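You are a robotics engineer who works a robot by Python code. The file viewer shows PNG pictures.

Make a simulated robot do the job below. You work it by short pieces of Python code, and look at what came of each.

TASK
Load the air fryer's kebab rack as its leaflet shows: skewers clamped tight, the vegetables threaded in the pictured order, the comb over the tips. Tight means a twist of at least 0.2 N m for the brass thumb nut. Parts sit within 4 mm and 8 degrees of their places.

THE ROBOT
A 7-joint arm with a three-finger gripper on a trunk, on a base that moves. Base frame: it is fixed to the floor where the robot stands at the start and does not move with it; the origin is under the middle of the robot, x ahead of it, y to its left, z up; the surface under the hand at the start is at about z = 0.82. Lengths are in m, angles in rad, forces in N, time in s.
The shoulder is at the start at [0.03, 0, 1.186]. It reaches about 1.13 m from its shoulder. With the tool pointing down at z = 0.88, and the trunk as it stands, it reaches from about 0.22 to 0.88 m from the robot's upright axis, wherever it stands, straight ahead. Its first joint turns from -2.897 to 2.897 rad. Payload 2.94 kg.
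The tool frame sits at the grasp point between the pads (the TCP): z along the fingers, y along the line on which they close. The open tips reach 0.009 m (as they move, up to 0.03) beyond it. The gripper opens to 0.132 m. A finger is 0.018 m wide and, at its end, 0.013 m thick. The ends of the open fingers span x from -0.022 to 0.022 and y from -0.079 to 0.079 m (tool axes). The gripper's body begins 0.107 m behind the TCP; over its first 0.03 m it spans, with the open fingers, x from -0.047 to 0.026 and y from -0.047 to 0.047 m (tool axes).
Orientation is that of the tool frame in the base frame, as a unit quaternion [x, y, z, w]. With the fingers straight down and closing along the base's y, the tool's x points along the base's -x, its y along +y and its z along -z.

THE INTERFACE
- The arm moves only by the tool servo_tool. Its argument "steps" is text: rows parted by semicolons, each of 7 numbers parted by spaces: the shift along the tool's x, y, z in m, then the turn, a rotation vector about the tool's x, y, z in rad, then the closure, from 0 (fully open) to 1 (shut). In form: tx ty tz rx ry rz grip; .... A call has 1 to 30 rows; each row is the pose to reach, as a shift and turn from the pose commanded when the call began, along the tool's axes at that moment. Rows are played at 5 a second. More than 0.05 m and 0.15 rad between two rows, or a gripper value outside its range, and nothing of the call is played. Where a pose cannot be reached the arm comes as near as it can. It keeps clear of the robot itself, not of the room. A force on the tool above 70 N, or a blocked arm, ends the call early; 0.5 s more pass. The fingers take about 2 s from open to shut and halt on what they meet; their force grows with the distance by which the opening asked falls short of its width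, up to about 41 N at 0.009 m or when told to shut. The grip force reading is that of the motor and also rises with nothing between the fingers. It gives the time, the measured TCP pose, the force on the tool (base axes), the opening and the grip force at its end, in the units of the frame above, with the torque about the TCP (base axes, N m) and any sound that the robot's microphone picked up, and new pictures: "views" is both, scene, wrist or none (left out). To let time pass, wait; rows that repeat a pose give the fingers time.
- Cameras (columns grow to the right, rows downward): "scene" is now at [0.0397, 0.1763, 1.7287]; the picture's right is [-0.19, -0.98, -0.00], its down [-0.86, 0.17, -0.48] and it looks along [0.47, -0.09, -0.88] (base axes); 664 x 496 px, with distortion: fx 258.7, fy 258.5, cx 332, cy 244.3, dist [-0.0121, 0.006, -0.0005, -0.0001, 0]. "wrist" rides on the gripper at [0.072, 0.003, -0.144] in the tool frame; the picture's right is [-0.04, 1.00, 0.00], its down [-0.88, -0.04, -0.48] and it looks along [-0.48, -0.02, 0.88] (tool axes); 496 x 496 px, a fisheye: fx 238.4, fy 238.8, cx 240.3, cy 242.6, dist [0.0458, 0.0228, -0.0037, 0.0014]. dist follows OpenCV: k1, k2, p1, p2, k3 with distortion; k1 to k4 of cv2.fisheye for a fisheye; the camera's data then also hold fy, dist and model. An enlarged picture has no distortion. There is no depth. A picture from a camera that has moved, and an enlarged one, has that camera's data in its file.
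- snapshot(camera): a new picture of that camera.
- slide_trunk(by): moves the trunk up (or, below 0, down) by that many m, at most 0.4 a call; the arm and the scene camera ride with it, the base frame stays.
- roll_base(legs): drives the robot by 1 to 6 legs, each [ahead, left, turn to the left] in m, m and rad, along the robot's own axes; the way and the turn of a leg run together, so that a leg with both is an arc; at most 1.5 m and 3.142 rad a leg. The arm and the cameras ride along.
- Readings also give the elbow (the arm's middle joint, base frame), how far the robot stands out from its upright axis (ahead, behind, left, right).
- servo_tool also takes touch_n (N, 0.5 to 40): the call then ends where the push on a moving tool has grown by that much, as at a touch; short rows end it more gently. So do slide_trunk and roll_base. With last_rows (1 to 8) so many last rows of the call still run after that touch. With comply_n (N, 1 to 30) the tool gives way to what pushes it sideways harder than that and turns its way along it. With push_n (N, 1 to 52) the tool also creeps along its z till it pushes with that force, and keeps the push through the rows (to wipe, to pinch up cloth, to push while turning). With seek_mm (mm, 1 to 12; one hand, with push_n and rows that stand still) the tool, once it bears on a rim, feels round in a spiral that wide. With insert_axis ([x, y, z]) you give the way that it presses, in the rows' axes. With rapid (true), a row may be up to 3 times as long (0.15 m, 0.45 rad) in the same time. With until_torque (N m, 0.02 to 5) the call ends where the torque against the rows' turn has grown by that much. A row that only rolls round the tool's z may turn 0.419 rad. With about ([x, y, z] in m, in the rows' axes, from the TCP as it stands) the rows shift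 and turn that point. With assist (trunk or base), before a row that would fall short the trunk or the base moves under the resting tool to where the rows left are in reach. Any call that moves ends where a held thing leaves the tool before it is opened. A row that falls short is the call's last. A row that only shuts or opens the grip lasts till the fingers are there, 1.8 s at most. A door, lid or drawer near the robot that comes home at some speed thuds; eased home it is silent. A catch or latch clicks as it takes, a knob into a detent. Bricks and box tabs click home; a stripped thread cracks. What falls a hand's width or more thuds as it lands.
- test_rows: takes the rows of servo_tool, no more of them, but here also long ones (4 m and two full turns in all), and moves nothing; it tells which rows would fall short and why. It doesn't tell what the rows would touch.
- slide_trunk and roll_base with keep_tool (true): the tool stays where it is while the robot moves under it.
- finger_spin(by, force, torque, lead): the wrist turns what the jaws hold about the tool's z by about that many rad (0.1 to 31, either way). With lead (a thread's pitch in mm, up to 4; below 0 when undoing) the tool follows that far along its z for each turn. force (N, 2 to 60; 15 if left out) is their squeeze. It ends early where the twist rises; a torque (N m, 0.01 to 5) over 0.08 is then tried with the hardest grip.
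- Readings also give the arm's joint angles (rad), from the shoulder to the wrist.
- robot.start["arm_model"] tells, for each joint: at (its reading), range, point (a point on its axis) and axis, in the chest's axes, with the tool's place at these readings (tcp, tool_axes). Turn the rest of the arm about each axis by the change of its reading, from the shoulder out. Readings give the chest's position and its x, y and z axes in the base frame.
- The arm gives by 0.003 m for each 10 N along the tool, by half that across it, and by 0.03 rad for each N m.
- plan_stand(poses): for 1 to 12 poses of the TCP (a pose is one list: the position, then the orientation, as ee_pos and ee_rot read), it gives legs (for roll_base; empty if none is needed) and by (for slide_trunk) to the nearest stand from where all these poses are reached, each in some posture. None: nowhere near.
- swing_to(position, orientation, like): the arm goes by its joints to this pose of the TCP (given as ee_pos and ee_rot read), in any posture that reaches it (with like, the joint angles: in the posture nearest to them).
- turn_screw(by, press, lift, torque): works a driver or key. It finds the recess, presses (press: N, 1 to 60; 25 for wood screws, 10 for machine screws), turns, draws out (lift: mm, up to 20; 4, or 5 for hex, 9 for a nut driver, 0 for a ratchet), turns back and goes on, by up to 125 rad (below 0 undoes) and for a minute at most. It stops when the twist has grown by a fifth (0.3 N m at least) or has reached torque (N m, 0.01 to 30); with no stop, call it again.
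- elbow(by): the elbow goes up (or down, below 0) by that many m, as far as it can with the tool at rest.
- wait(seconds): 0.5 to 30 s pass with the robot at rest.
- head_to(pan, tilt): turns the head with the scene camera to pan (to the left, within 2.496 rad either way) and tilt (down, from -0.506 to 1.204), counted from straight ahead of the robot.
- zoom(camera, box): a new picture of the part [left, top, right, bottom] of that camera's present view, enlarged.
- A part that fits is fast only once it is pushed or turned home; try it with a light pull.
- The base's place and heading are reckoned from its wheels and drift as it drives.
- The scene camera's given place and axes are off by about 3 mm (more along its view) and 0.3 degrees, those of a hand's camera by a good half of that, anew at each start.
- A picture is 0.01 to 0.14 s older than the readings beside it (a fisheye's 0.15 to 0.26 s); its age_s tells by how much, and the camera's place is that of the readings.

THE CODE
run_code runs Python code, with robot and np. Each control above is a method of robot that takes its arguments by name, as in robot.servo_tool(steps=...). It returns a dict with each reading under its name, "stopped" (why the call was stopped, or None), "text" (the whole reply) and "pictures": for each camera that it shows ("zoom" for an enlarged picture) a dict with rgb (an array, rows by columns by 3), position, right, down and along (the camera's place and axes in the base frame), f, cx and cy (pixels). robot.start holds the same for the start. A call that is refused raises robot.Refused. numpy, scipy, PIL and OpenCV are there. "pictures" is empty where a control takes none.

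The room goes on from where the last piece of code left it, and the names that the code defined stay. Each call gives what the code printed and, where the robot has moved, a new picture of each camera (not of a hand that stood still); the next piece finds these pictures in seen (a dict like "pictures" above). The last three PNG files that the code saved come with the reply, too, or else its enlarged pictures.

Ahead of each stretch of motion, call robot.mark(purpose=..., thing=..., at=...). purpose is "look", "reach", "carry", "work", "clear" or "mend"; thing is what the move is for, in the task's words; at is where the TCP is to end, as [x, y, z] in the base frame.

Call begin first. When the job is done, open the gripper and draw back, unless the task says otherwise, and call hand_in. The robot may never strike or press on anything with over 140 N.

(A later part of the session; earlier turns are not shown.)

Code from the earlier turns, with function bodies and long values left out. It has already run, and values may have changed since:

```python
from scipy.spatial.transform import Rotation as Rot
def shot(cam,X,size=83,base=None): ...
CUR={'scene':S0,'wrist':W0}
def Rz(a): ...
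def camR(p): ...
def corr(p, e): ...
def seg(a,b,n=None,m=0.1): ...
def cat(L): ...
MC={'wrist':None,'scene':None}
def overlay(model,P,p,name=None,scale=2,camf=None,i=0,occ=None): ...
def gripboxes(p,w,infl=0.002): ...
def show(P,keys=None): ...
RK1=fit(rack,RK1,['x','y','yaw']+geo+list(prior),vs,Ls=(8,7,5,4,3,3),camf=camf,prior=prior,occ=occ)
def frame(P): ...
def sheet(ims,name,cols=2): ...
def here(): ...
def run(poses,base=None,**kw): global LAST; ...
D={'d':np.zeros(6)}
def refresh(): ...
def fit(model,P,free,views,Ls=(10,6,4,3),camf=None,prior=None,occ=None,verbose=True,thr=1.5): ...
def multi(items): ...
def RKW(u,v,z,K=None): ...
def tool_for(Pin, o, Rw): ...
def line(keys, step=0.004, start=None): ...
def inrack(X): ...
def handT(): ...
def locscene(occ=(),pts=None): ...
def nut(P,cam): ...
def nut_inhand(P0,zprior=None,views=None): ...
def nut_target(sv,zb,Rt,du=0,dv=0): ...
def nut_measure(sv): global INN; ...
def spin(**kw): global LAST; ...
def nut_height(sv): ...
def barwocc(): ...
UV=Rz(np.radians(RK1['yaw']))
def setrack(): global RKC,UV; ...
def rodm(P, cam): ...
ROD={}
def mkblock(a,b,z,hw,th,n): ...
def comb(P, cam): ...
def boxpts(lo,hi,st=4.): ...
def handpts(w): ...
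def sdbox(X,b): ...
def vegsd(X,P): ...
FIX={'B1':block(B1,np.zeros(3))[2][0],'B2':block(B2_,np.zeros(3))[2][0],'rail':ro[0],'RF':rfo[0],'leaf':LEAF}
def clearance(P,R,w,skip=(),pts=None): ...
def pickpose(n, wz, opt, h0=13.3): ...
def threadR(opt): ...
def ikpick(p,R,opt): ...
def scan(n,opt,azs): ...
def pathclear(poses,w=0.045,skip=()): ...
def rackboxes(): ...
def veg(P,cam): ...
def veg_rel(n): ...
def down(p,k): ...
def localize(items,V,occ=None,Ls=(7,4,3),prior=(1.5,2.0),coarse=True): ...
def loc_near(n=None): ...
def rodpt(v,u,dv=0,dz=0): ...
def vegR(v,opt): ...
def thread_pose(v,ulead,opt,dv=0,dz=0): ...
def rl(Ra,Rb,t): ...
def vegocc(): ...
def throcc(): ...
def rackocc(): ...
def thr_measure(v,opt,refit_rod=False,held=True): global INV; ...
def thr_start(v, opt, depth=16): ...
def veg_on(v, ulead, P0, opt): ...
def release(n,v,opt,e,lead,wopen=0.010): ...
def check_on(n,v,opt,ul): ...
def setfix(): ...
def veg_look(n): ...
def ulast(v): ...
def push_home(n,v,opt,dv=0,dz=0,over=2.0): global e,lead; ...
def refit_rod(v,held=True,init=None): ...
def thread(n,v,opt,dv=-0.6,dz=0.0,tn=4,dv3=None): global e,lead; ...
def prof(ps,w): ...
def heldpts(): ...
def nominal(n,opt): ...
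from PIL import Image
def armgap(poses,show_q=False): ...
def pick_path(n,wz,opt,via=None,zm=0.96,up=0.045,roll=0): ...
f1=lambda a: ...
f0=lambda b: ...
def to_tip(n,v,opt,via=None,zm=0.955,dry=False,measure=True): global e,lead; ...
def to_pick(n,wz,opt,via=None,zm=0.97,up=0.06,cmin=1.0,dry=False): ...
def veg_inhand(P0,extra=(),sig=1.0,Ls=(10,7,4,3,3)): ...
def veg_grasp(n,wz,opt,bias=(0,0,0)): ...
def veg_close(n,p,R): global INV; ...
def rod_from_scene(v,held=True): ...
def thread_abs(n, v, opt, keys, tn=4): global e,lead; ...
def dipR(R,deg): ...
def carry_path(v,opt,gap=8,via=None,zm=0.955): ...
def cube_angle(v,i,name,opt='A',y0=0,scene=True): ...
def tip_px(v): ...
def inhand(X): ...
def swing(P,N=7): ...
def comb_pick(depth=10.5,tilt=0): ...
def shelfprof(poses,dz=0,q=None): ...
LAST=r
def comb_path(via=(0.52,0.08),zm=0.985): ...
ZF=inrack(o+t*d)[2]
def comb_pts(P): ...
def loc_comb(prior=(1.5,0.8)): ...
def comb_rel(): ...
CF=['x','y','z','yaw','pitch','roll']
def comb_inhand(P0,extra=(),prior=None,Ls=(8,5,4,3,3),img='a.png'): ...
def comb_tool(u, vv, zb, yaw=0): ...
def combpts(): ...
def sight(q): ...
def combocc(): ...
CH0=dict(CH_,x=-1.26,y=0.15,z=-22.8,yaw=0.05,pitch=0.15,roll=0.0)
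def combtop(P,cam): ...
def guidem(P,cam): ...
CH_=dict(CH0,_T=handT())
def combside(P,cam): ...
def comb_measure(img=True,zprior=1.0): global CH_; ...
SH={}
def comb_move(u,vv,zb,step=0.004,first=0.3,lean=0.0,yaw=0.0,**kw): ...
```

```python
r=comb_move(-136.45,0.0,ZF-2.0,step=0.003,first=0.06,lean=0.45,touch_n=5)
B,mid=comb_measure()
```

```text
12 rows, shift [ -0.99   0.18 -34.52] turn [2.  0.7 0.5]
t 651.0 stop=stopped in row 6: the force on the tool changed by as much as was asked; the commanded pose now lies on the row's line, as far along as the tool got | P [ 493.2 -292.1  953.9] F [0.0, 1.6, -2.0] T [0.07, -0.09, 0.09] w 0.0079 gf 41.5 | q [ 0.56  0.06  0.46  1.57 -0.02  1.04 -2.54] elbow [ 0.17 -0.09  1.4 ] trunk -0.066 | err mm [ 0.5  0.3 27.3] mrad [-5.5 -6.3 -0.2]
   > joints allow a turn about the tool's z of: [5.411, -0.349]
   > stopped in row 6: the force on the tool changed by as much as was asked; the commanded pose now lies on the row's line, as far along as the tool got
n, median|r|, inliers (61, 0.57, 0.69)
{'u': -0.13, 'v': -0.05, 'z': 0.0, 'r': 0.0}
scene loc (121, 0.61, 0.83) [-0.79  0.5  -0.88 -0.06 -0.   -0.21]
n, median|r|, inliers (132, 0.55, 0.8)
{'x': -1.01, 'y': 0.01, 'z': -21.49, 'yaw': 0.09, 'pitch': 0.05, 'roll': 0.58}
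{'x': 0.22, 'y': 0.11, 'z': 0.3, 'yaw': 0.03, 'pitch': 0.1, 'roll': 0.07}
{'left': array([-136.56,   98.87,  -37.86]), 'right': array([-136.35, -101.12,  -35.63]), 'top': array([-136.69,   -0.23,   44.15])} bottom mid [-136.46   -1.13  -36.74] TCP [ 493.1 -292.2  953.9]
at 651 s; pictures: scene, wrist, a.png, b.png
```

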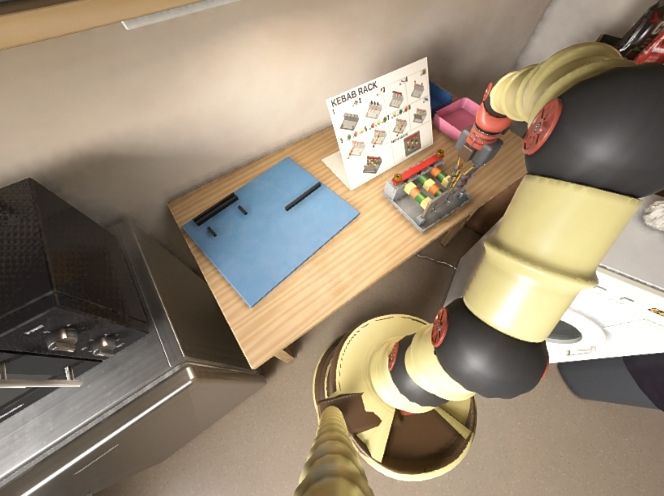

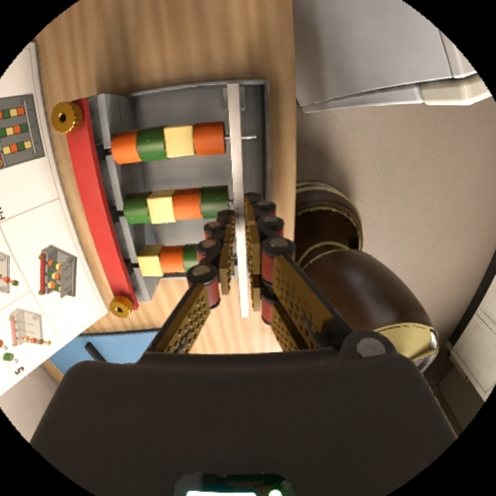

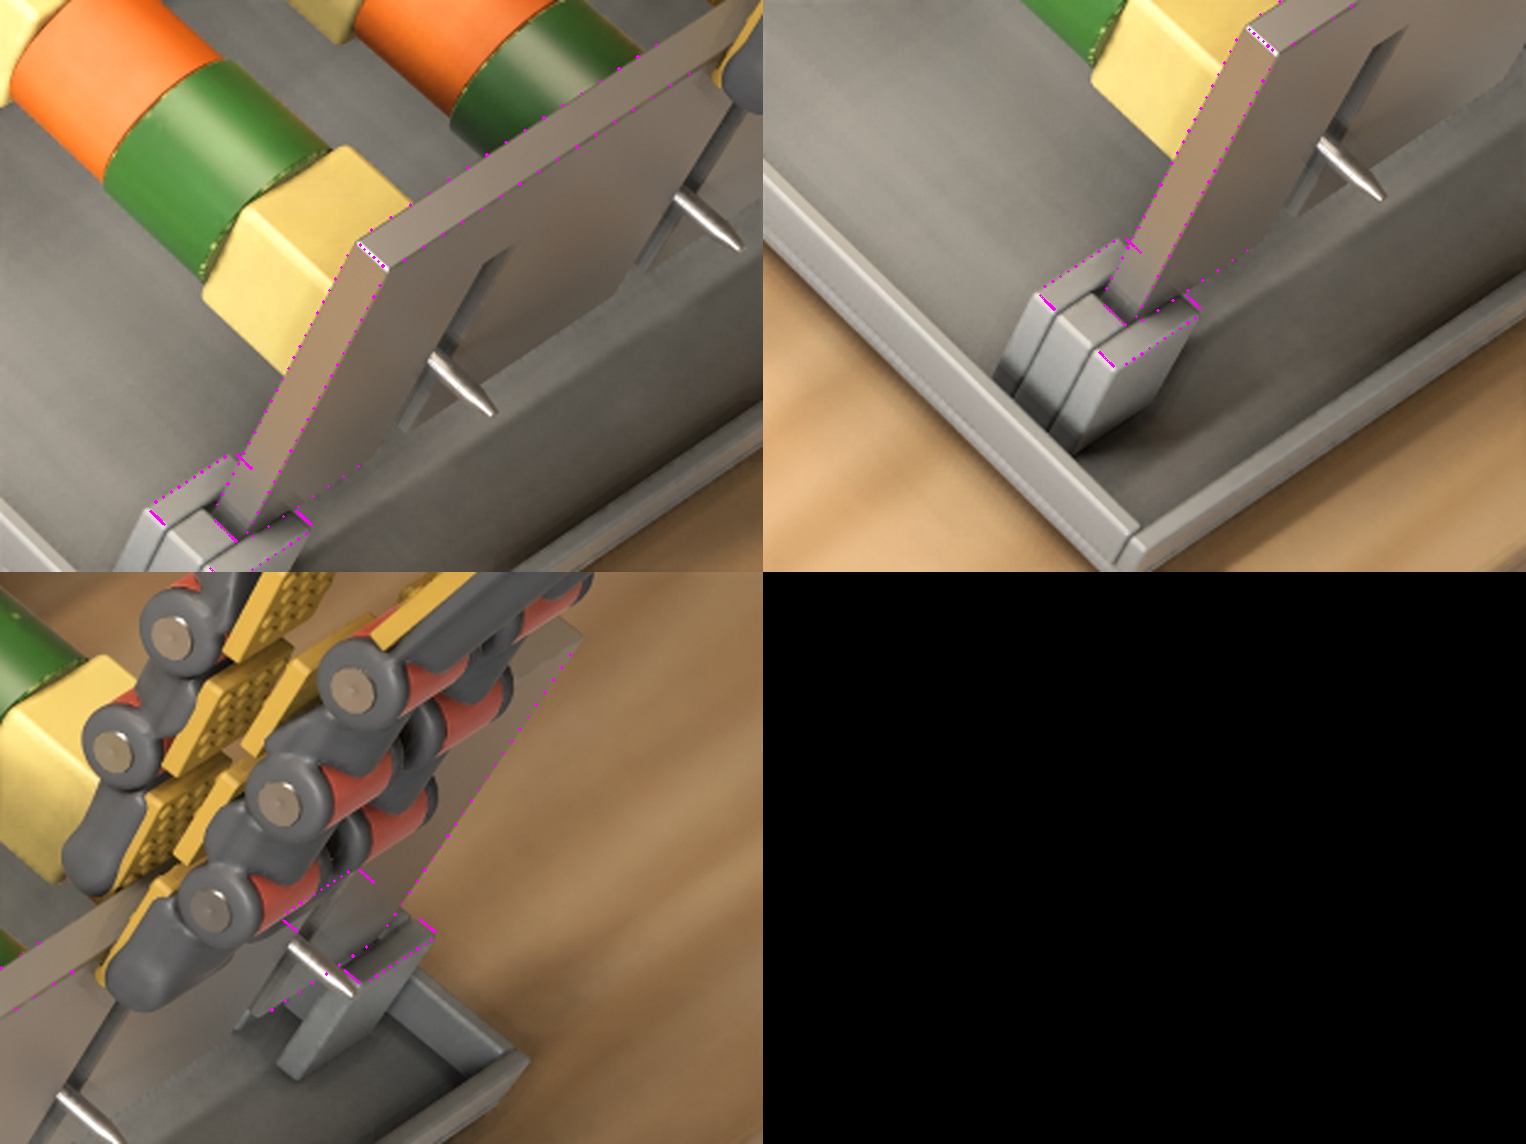

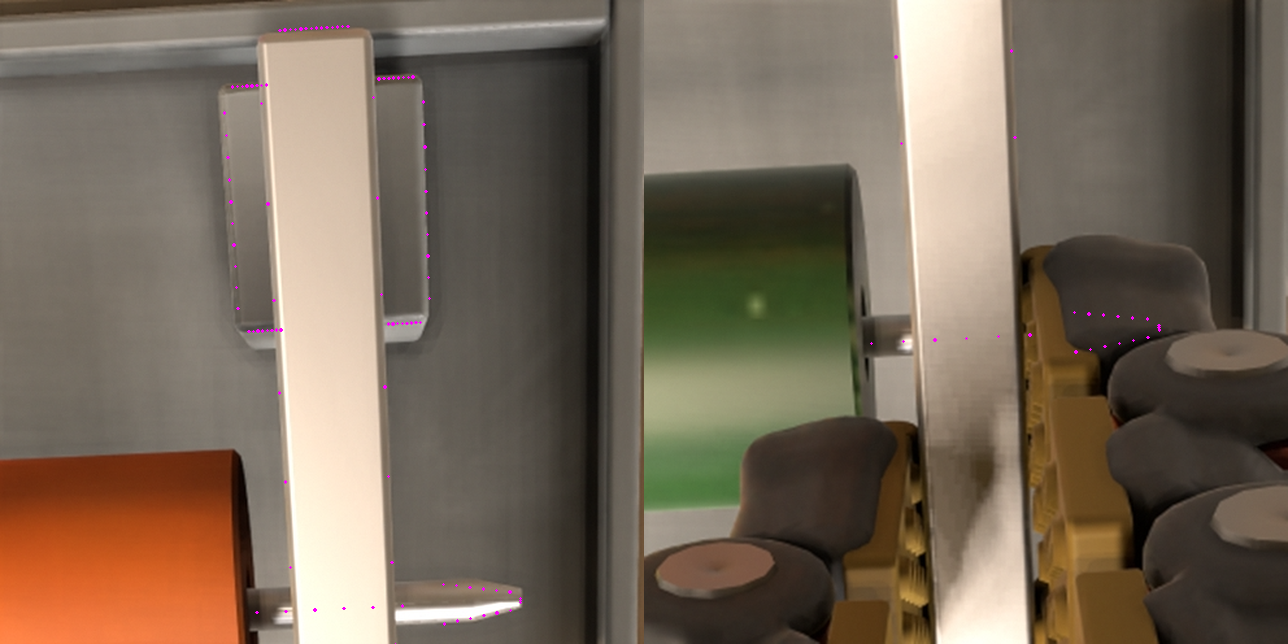

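```python
Ph,Rh=here(); p1=Ph+UV@np.array([0.3,0.9,0.0])*1e-3; p2=p1+np.array([0,0,-0.0275])
r=run([(p1,Rh,1.0)]+line([(p2,Rh,1.0)],0.003,start=(p1,Rh)),touch_n=5)
B,mid=comb_measure()
```

```text
t 652.0 stop=stopped in row 2: the force on the tool changed by as much as was asked; the commanded pose now lies on the row's line, as far along as the tool got | P [ 493.2 -291.5  953.4] F [0.2, -0.1, -2.0] T [0.02, -0.02, -0.01] w 0.0079 gf 40.6 | q [ 0.56  0.07  0.46  1.56 -0.02  1.05 -2.54] elbow [ 0.17 -0.09  1.4 ] trunk -0.066 | err mm [ 0.2 -0.2 27. ] mrad [ 2.7 10.8 -1.6]
   > joints allow a turn about the tool's z of: [5.411, -0.349]
   > stopped in row 2: the force on the tool changed by as much as was asked; the commanded pose now lies on the row's line, as far along as the tool got
n, median|r|, inliers (65, 0.92, 0.6)
{'u': 0.04, 'v': -0.17, 'z': 0.0, 'r': 0.0}
scene loc (115, 0.53, 0.84) [-0.79  0.51 -0.8  -0.08 -0.03 -0.2 ]
n, median|r|, inliers (133, 0.5, 0.87)
{'x': -0.82, 'y': -0.19, 'z': -20.93, 'yaw': 0.13, 'pitch': 0.05, 'roll': 0.71}
{'x': 0.22, 'y': 0.1, 'z': 0.29, 'yaw': 0.02, 'pitch': 0.08, 'roll': 0.07}
{'left': array([-136.9 ,   99.81,  -37.14]), 'right': array([-136.9 , -100.19,  -36.27]), 'top': array([-136.61,    0.16,   44.19])} bottom mid [-136.9    -0.19  -36.71] TCP [ 493.4 -291.6  953.4]
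at 652 s; pictures: scene, wrist, a.png, b.png
```

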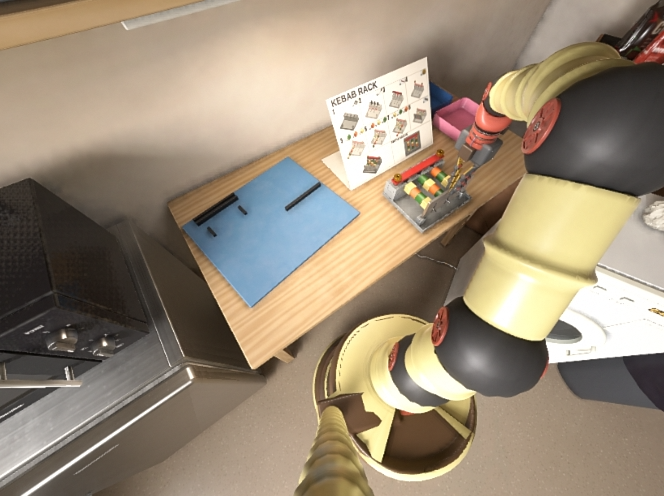

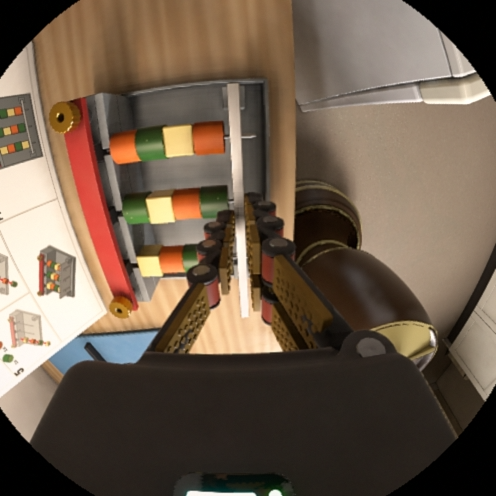

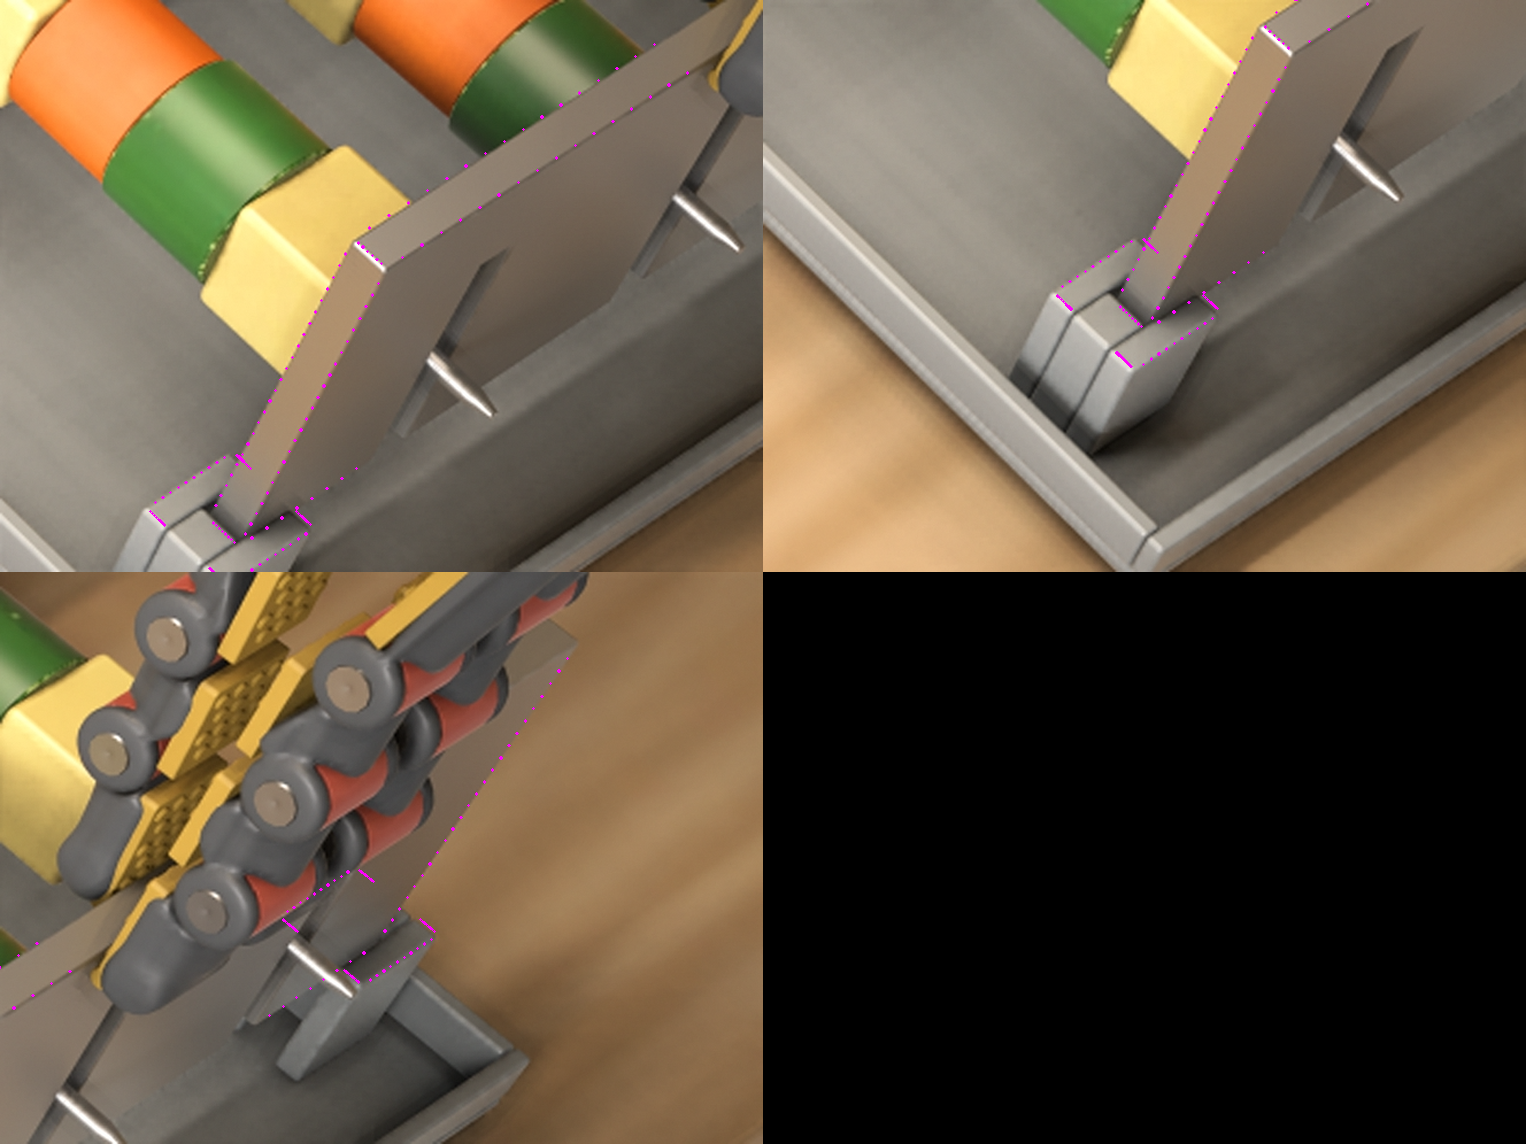

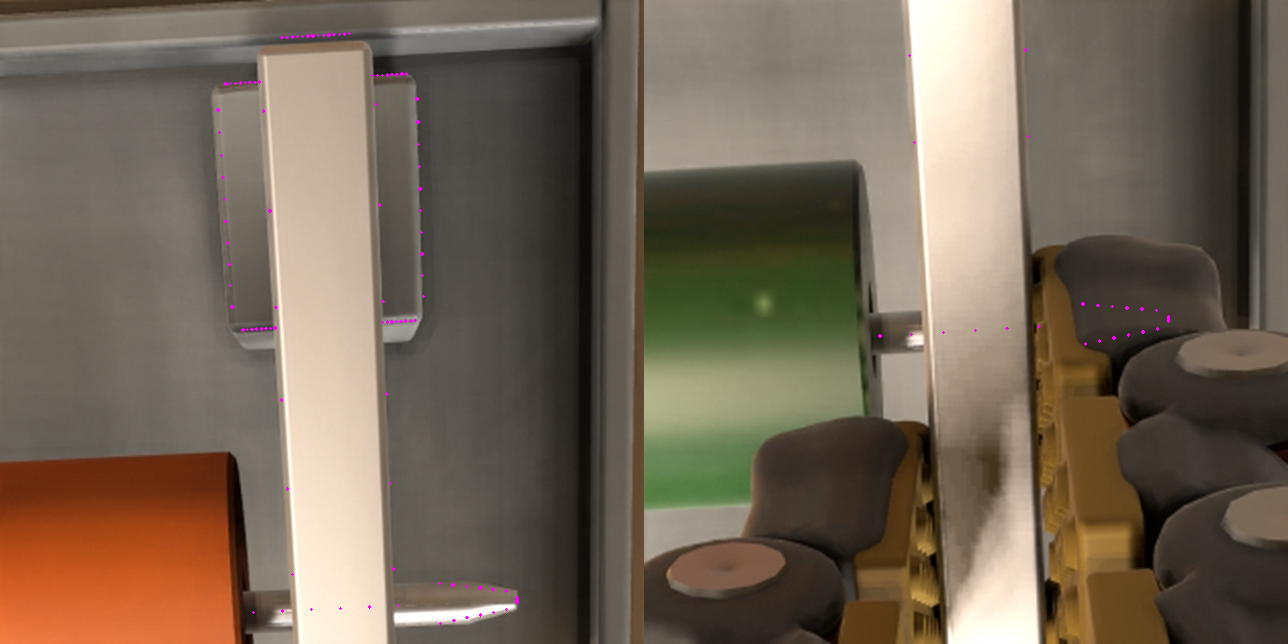

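```python
r=robot.wait(seconds=1.5); print(r['text'])
S=[shot('scene',RKW(-136,s_*95,-36),22) for s_ in(1,-1)]+[shot('scene',RKW(-136,k,-12),22) for k in(62,0)]
sheet([Image.fromarray(p['rgb']) for p in S],'a.png') if 0 else Image.fromarray(np.concatenate([np.concatenate([S[0]['rgb'],S[1]['rgb']],1),np.concatenate([S[2]['rgb'],S[3]['rgb']],1)],0)).resize((1992,1494),Image.BICUBIC).save('a.png')
```

```text
time_s: 653.5
ee_pos: [0.4914, -0.2917, 0.9554]
ee_rot: [0.839, -0.544, -0.003, 0.009]
force: [-0.5, -0.8, -3.0]
mean force: [0.15, 0.05, -3.06]
ft_torque: [-0.01, 0.02, 0.01]
width: 0.0079
grasp_force: 40.7
joint angles: [0.555, 0.07, 0.461, 1.566, -0.019, 1.047, -2.536]
elbow: [0.1696, -0.0861, 1.3985]
trunk travel left (down, up): [-0.066, 0.474]
robot x, y, heading: [0.0011, -0.0004, 0.006]
stands out: [0.559, 0.27, 0.272, 0.381]
chest position: [0.0032, -0.0017, 1.0007]
chest axes: [[1.0, 0.0, -0.0039], [0.0, 1.0, 0.0012], [0.0039, -0.0012, 1.0]]
head pan, tilt: [-0.194, 1.065]
at 654 s; pictures: scene, wrist, a.png
```

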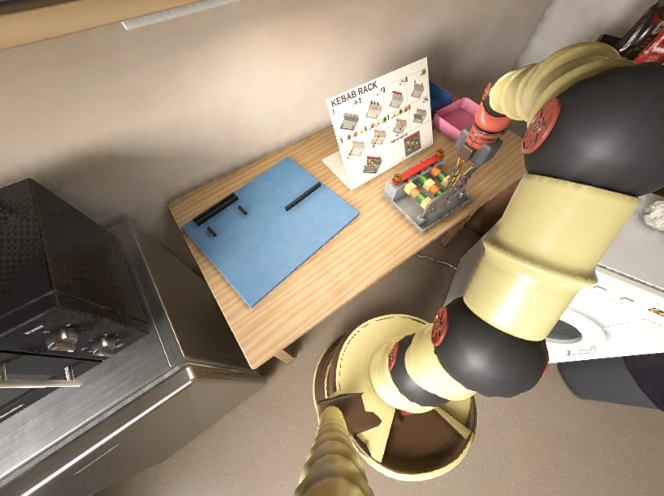

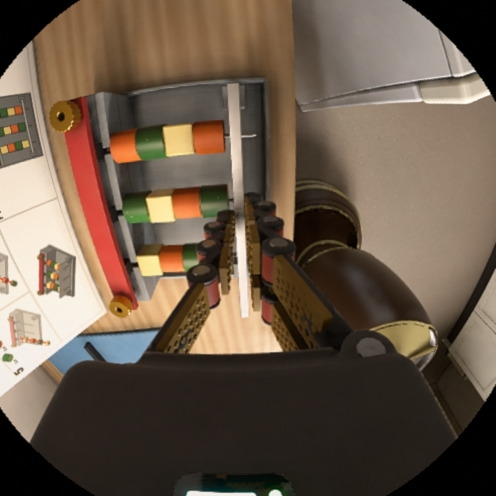

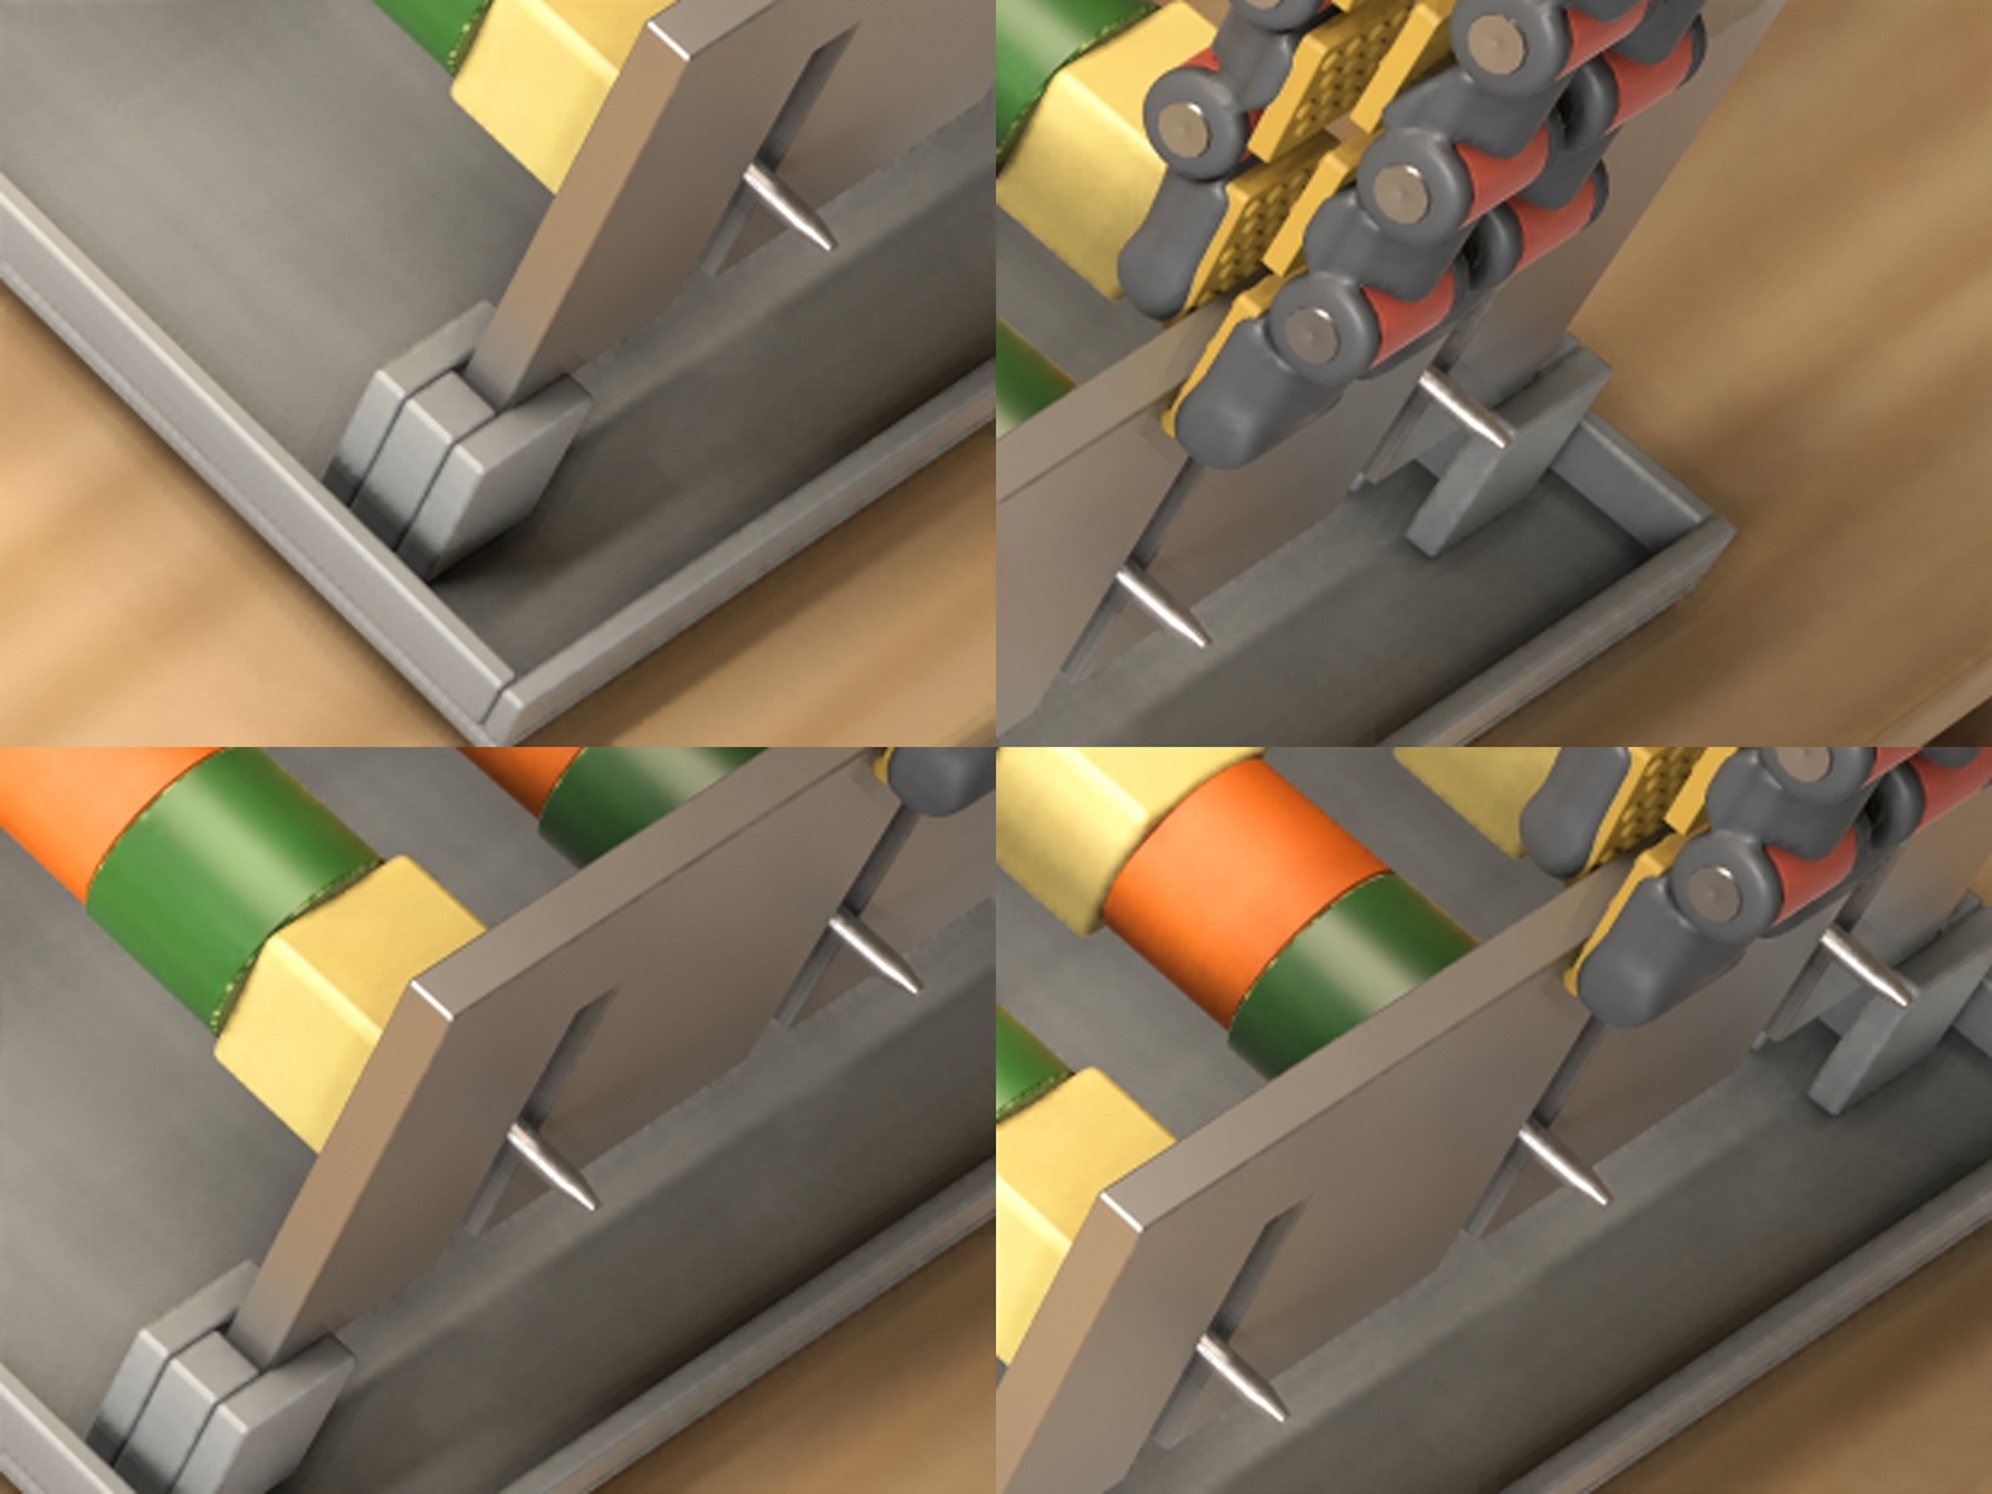

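```python
LAST=r; CH0.update(y=0.0,z=-21.8,roll=0.8,pitch=0.1); B,mid=comb_measure()
```

```text
n, median|r|, inliers (53, 0.82, 0.57)
{'u': -1.2, 'v': -0.84, 'z': 0.0, 'r': 0.0}
scene loc (115, 0.48, 0.81) [-0.82  0.48 -0.75 -0.06 -0.03 -0.13]
n, median|r|, inliers (131, 0.39, 0.85)
{'x': -1.17, 'y': 0.03, 'z': -20.84, 'yaw': 0.01, 'pitch': -0.03, 'roll': 0.7}
{'x': 0.22, 'y': 0.1, 'z': 0.3, 'yaw': 0.02, 'pitch': 0.09, 'roll': 0.07}
{'left': array([-137.01,  101.14,  -37.03]), 'right': array([-136.84,  -98.86,  -36.19]), 'top': array([-136.75,    1.48,   44.29])} bottom mid [-136.93    1.14  -36.61] TCP [ 492.6 -290.9  953.4]
at 655 s; pictures: a.png, b.png
```

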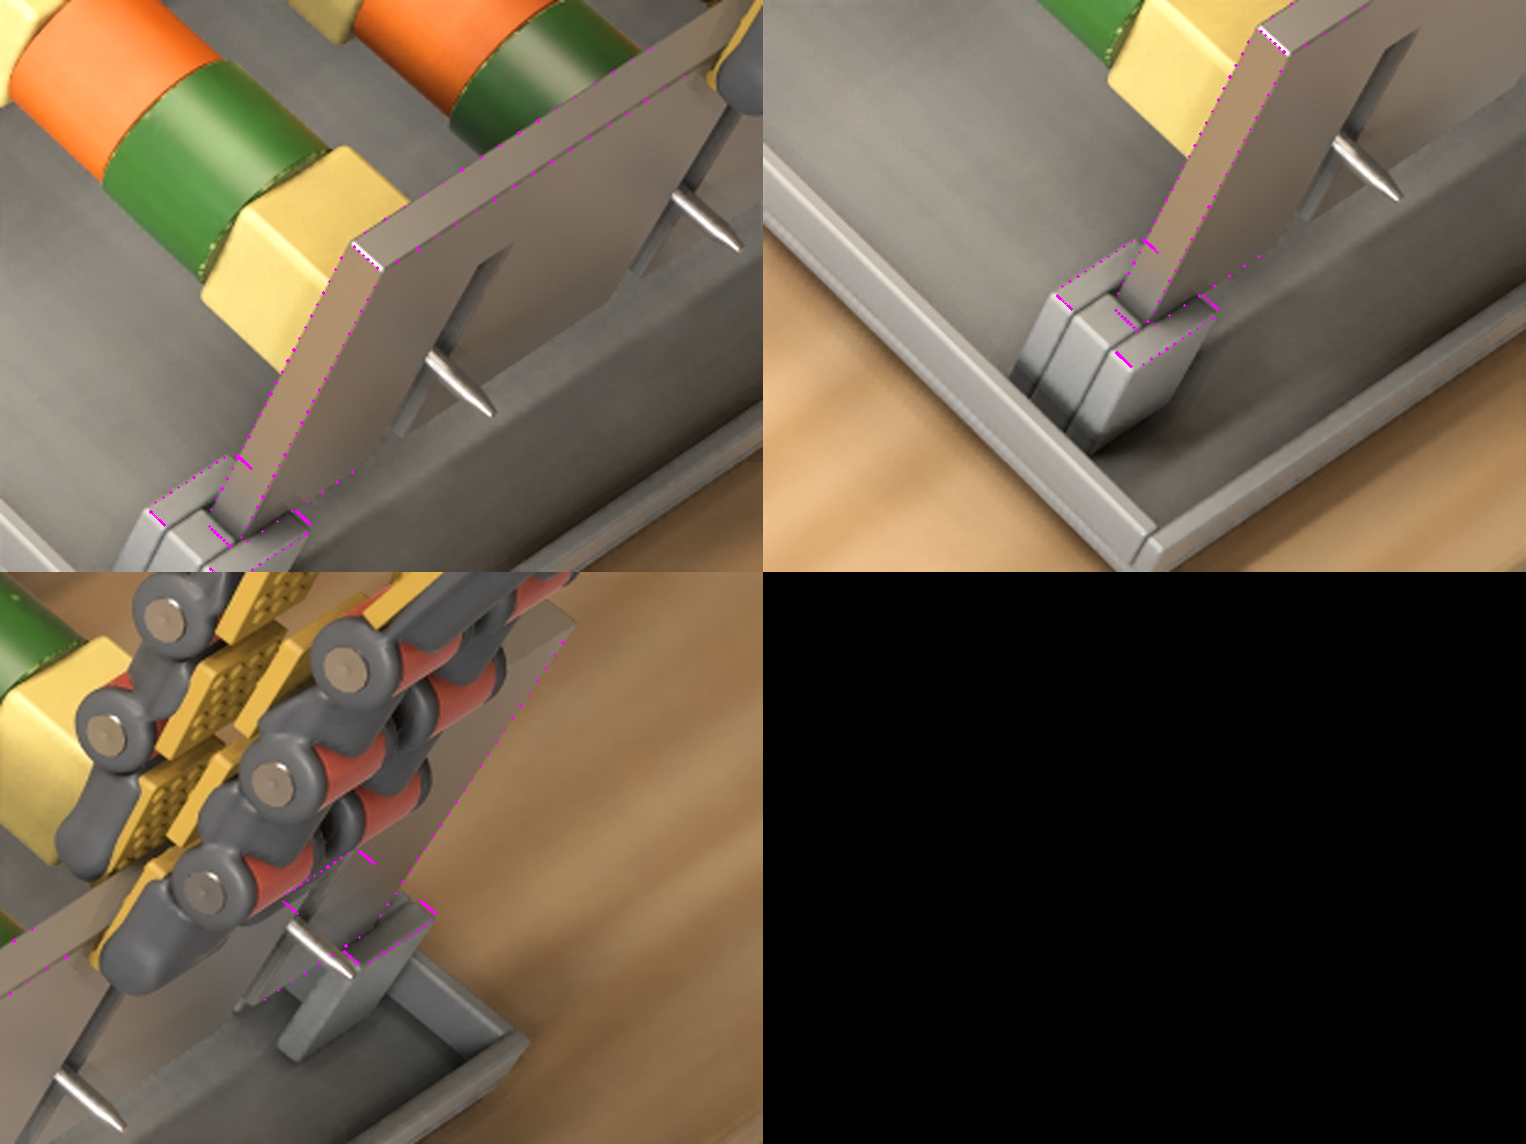

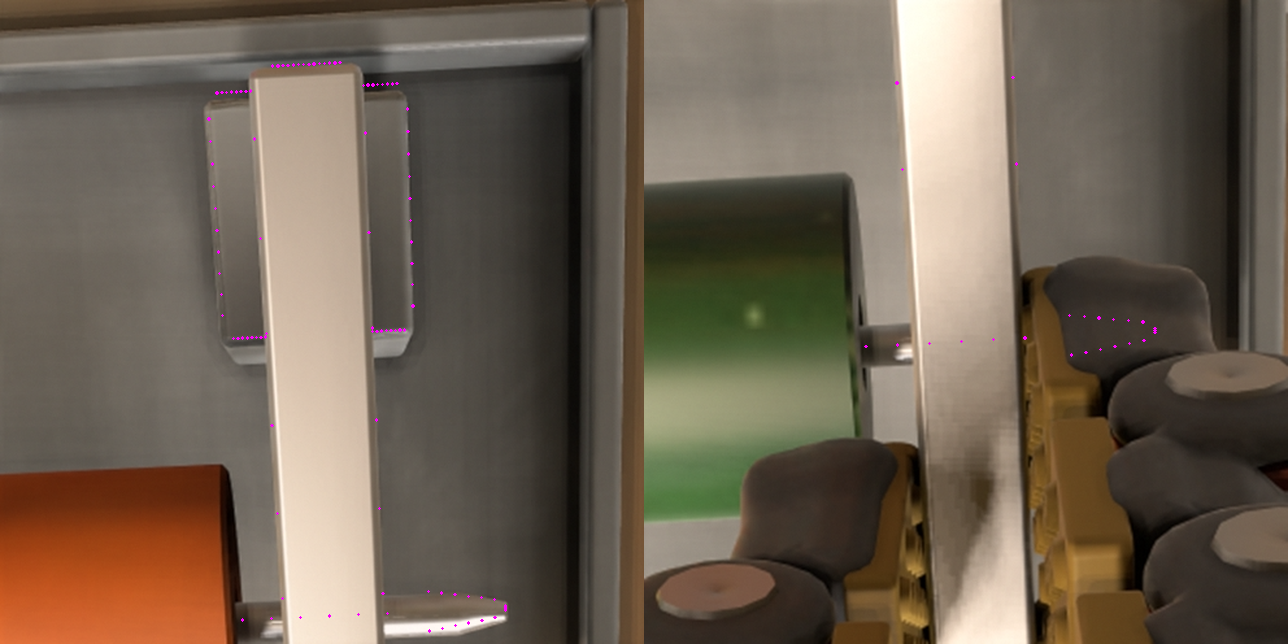

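```python
r=robot.wait(seconds=0.5)
print(r['text'])
print(SH)
```

```text
time_s: 655.3
ee_pos: [0.4914, -0.2917, 0.9554]
ee_rot: [0.839, -0.544, -0.003, 0.009]
force: [0.2, 1.1, -2.8]
mean force: [-0.09, -0.55, -3.0]
ft_torque: [0.0, -0.01, 0.01]
width: 0.0079
grasp_force: 41.1
joint angles: [0.555, 0.07, 0.461, 1.566, -0.019, 1.047, -2.536]
elbow: [0.1696, -0.0861, 1.3985]
trunk travel left (down, up): [-0.066, 0.474]
robot x, y, heading: [0.0011, -0.0004, 0.006]
stands out: [0.559, 0.27, 0.272, 0.381]
chest position: [0.0032, -0.0017, 1.0007]
chest axes: [[1.0, 0.0, -0.0039], [0.0, 1.0, 0.0012], [0.0039, -0.0012, 1.0]]
head pan, tilt: [-0.194, 1.065]
{'u': np.float64(-1.2049959695888002), 'v': np.float64(-0.8417631099182447)}
at 655 s; pictures: scene, wrist
```

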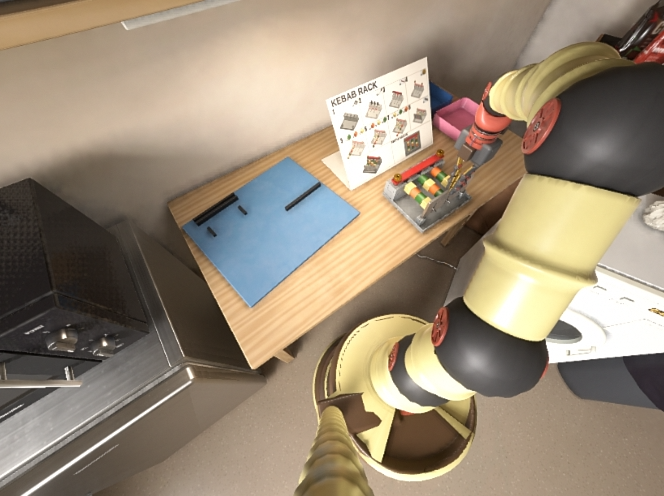

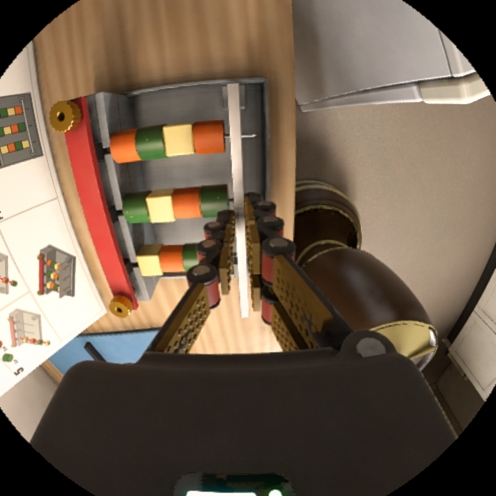

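```python
r=robot.wait(seconds=3)
print(r['mean force'] if 'mean force' in r else r['text'])
B,mid=comb_measure()
```

```text
[0.02, 0.16, -2.67]
n, median|r|, inliers (53, 1.34, 0.49)
{'u': -1.2, 'v': -1.38, 'z': 0.0, 'r': 0.0}
scene loc (115, 0.54, 0.8) [-0.83  0.48 -0.76 -0.06 -0.03 -0.14]
n, median|r|, inliers (133, 0.51, 0.87)
{'x': -1.15, 'y': 0.24, 'z': -20.46, 'yaw': -0.01, 'pitch': 0.02, 'roll': 0.59}
{'x': 0.22, 'y': 0.1, 'z': 0.29, 'yaw': 0.02, 'pitch': 0.08, 'roll': 0.07}
{'left': array([-136.91,  100.65,  -36.57]), 'right': array([-136.83,  -99.34,  -35.89]), 'top': array([-136.52,    0.93,   44.67])} bottom mid [-136.87    0.66  -36.23] TCP [ 492.8 -291.4  953.4]
at 661 s; pictures: scene, wrist, a.png, b.png
```

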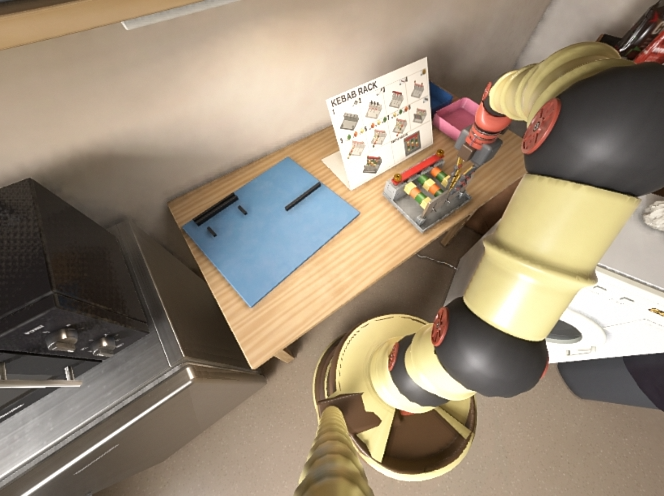

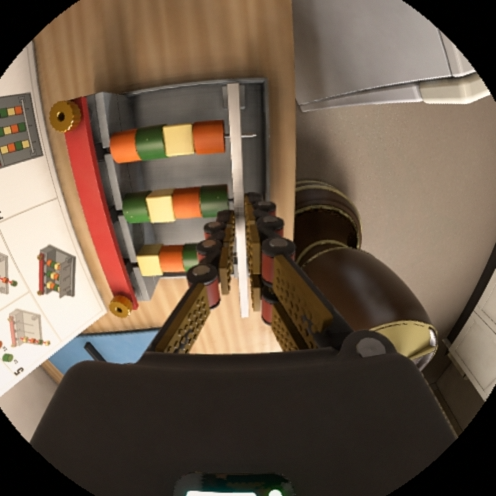

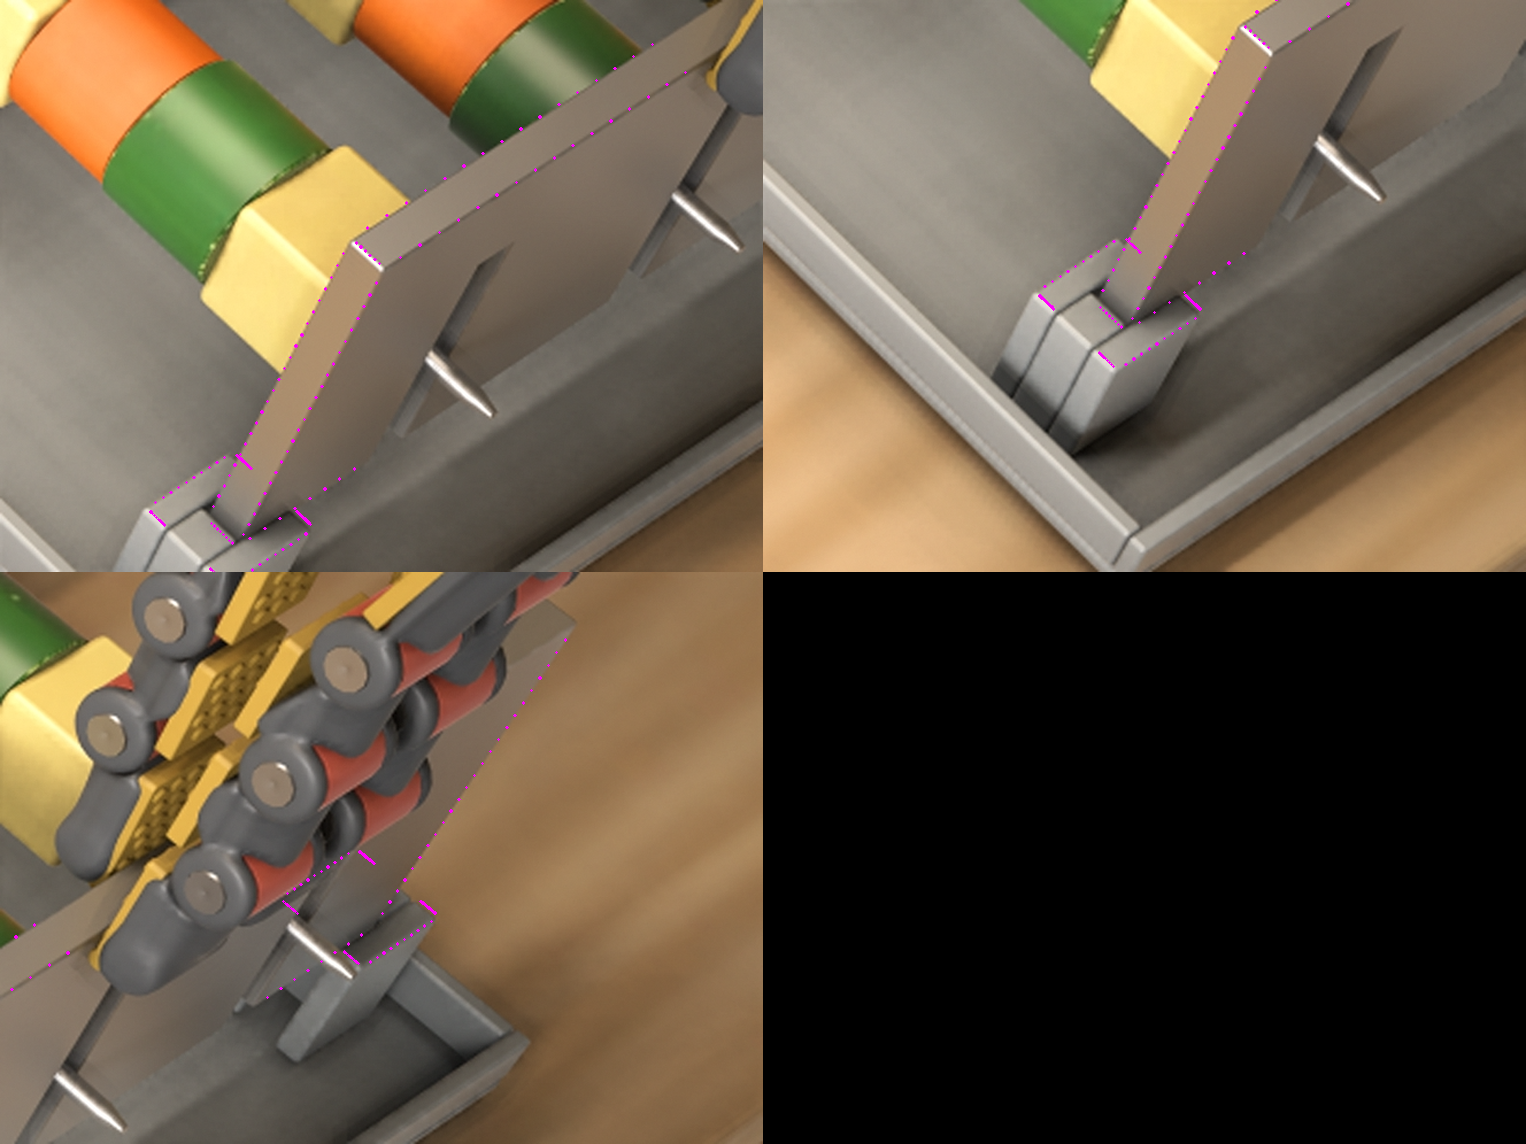

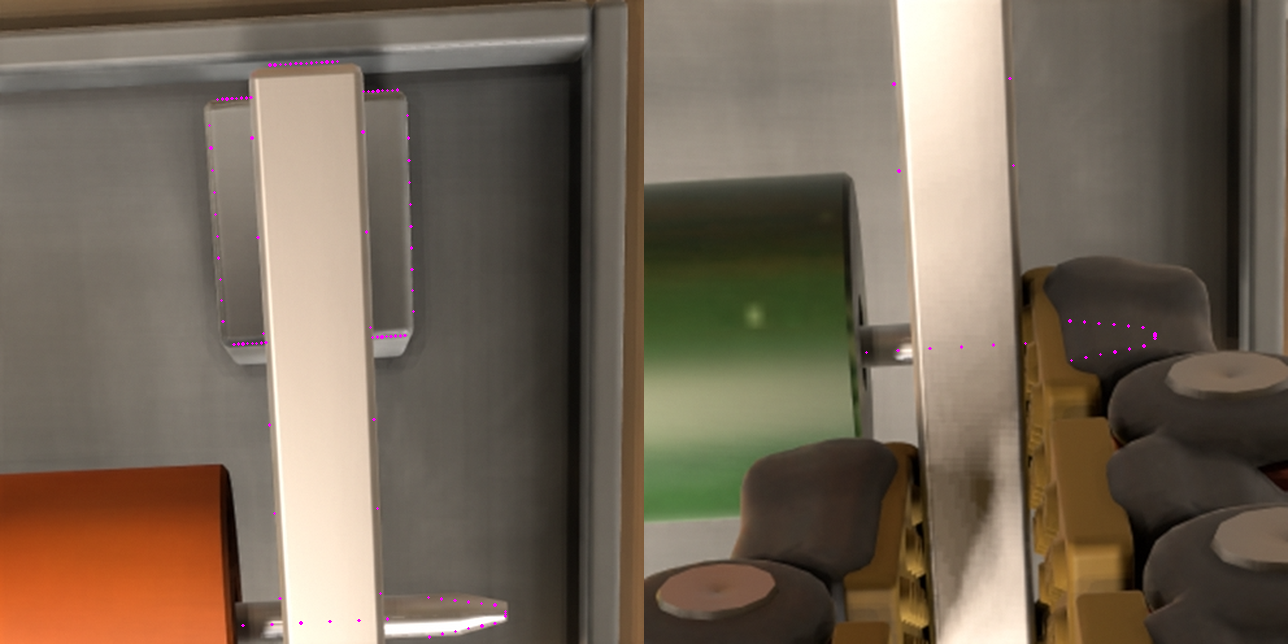

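```python
a=shot('scene',RKW(-136.3,100,-34),16); b=shot('scene',RKW(-136.3,-96,-34),16)
from PIL import Image
ims=[Image.fromarray(x['rgb']).resize((900,int(900*x['rgb'].shape[0]/x['rgb'].shape[1])),Image.LANCZOS) for x in (a,b)]
W=Image.new('RGB',(1800,ims[0].size[1])); W.paste(ims[0],(0,0)); W.paste(ims[1],(900,0)); W.save('a.png')
```

```text
at 661 s; pictures: a.png
```

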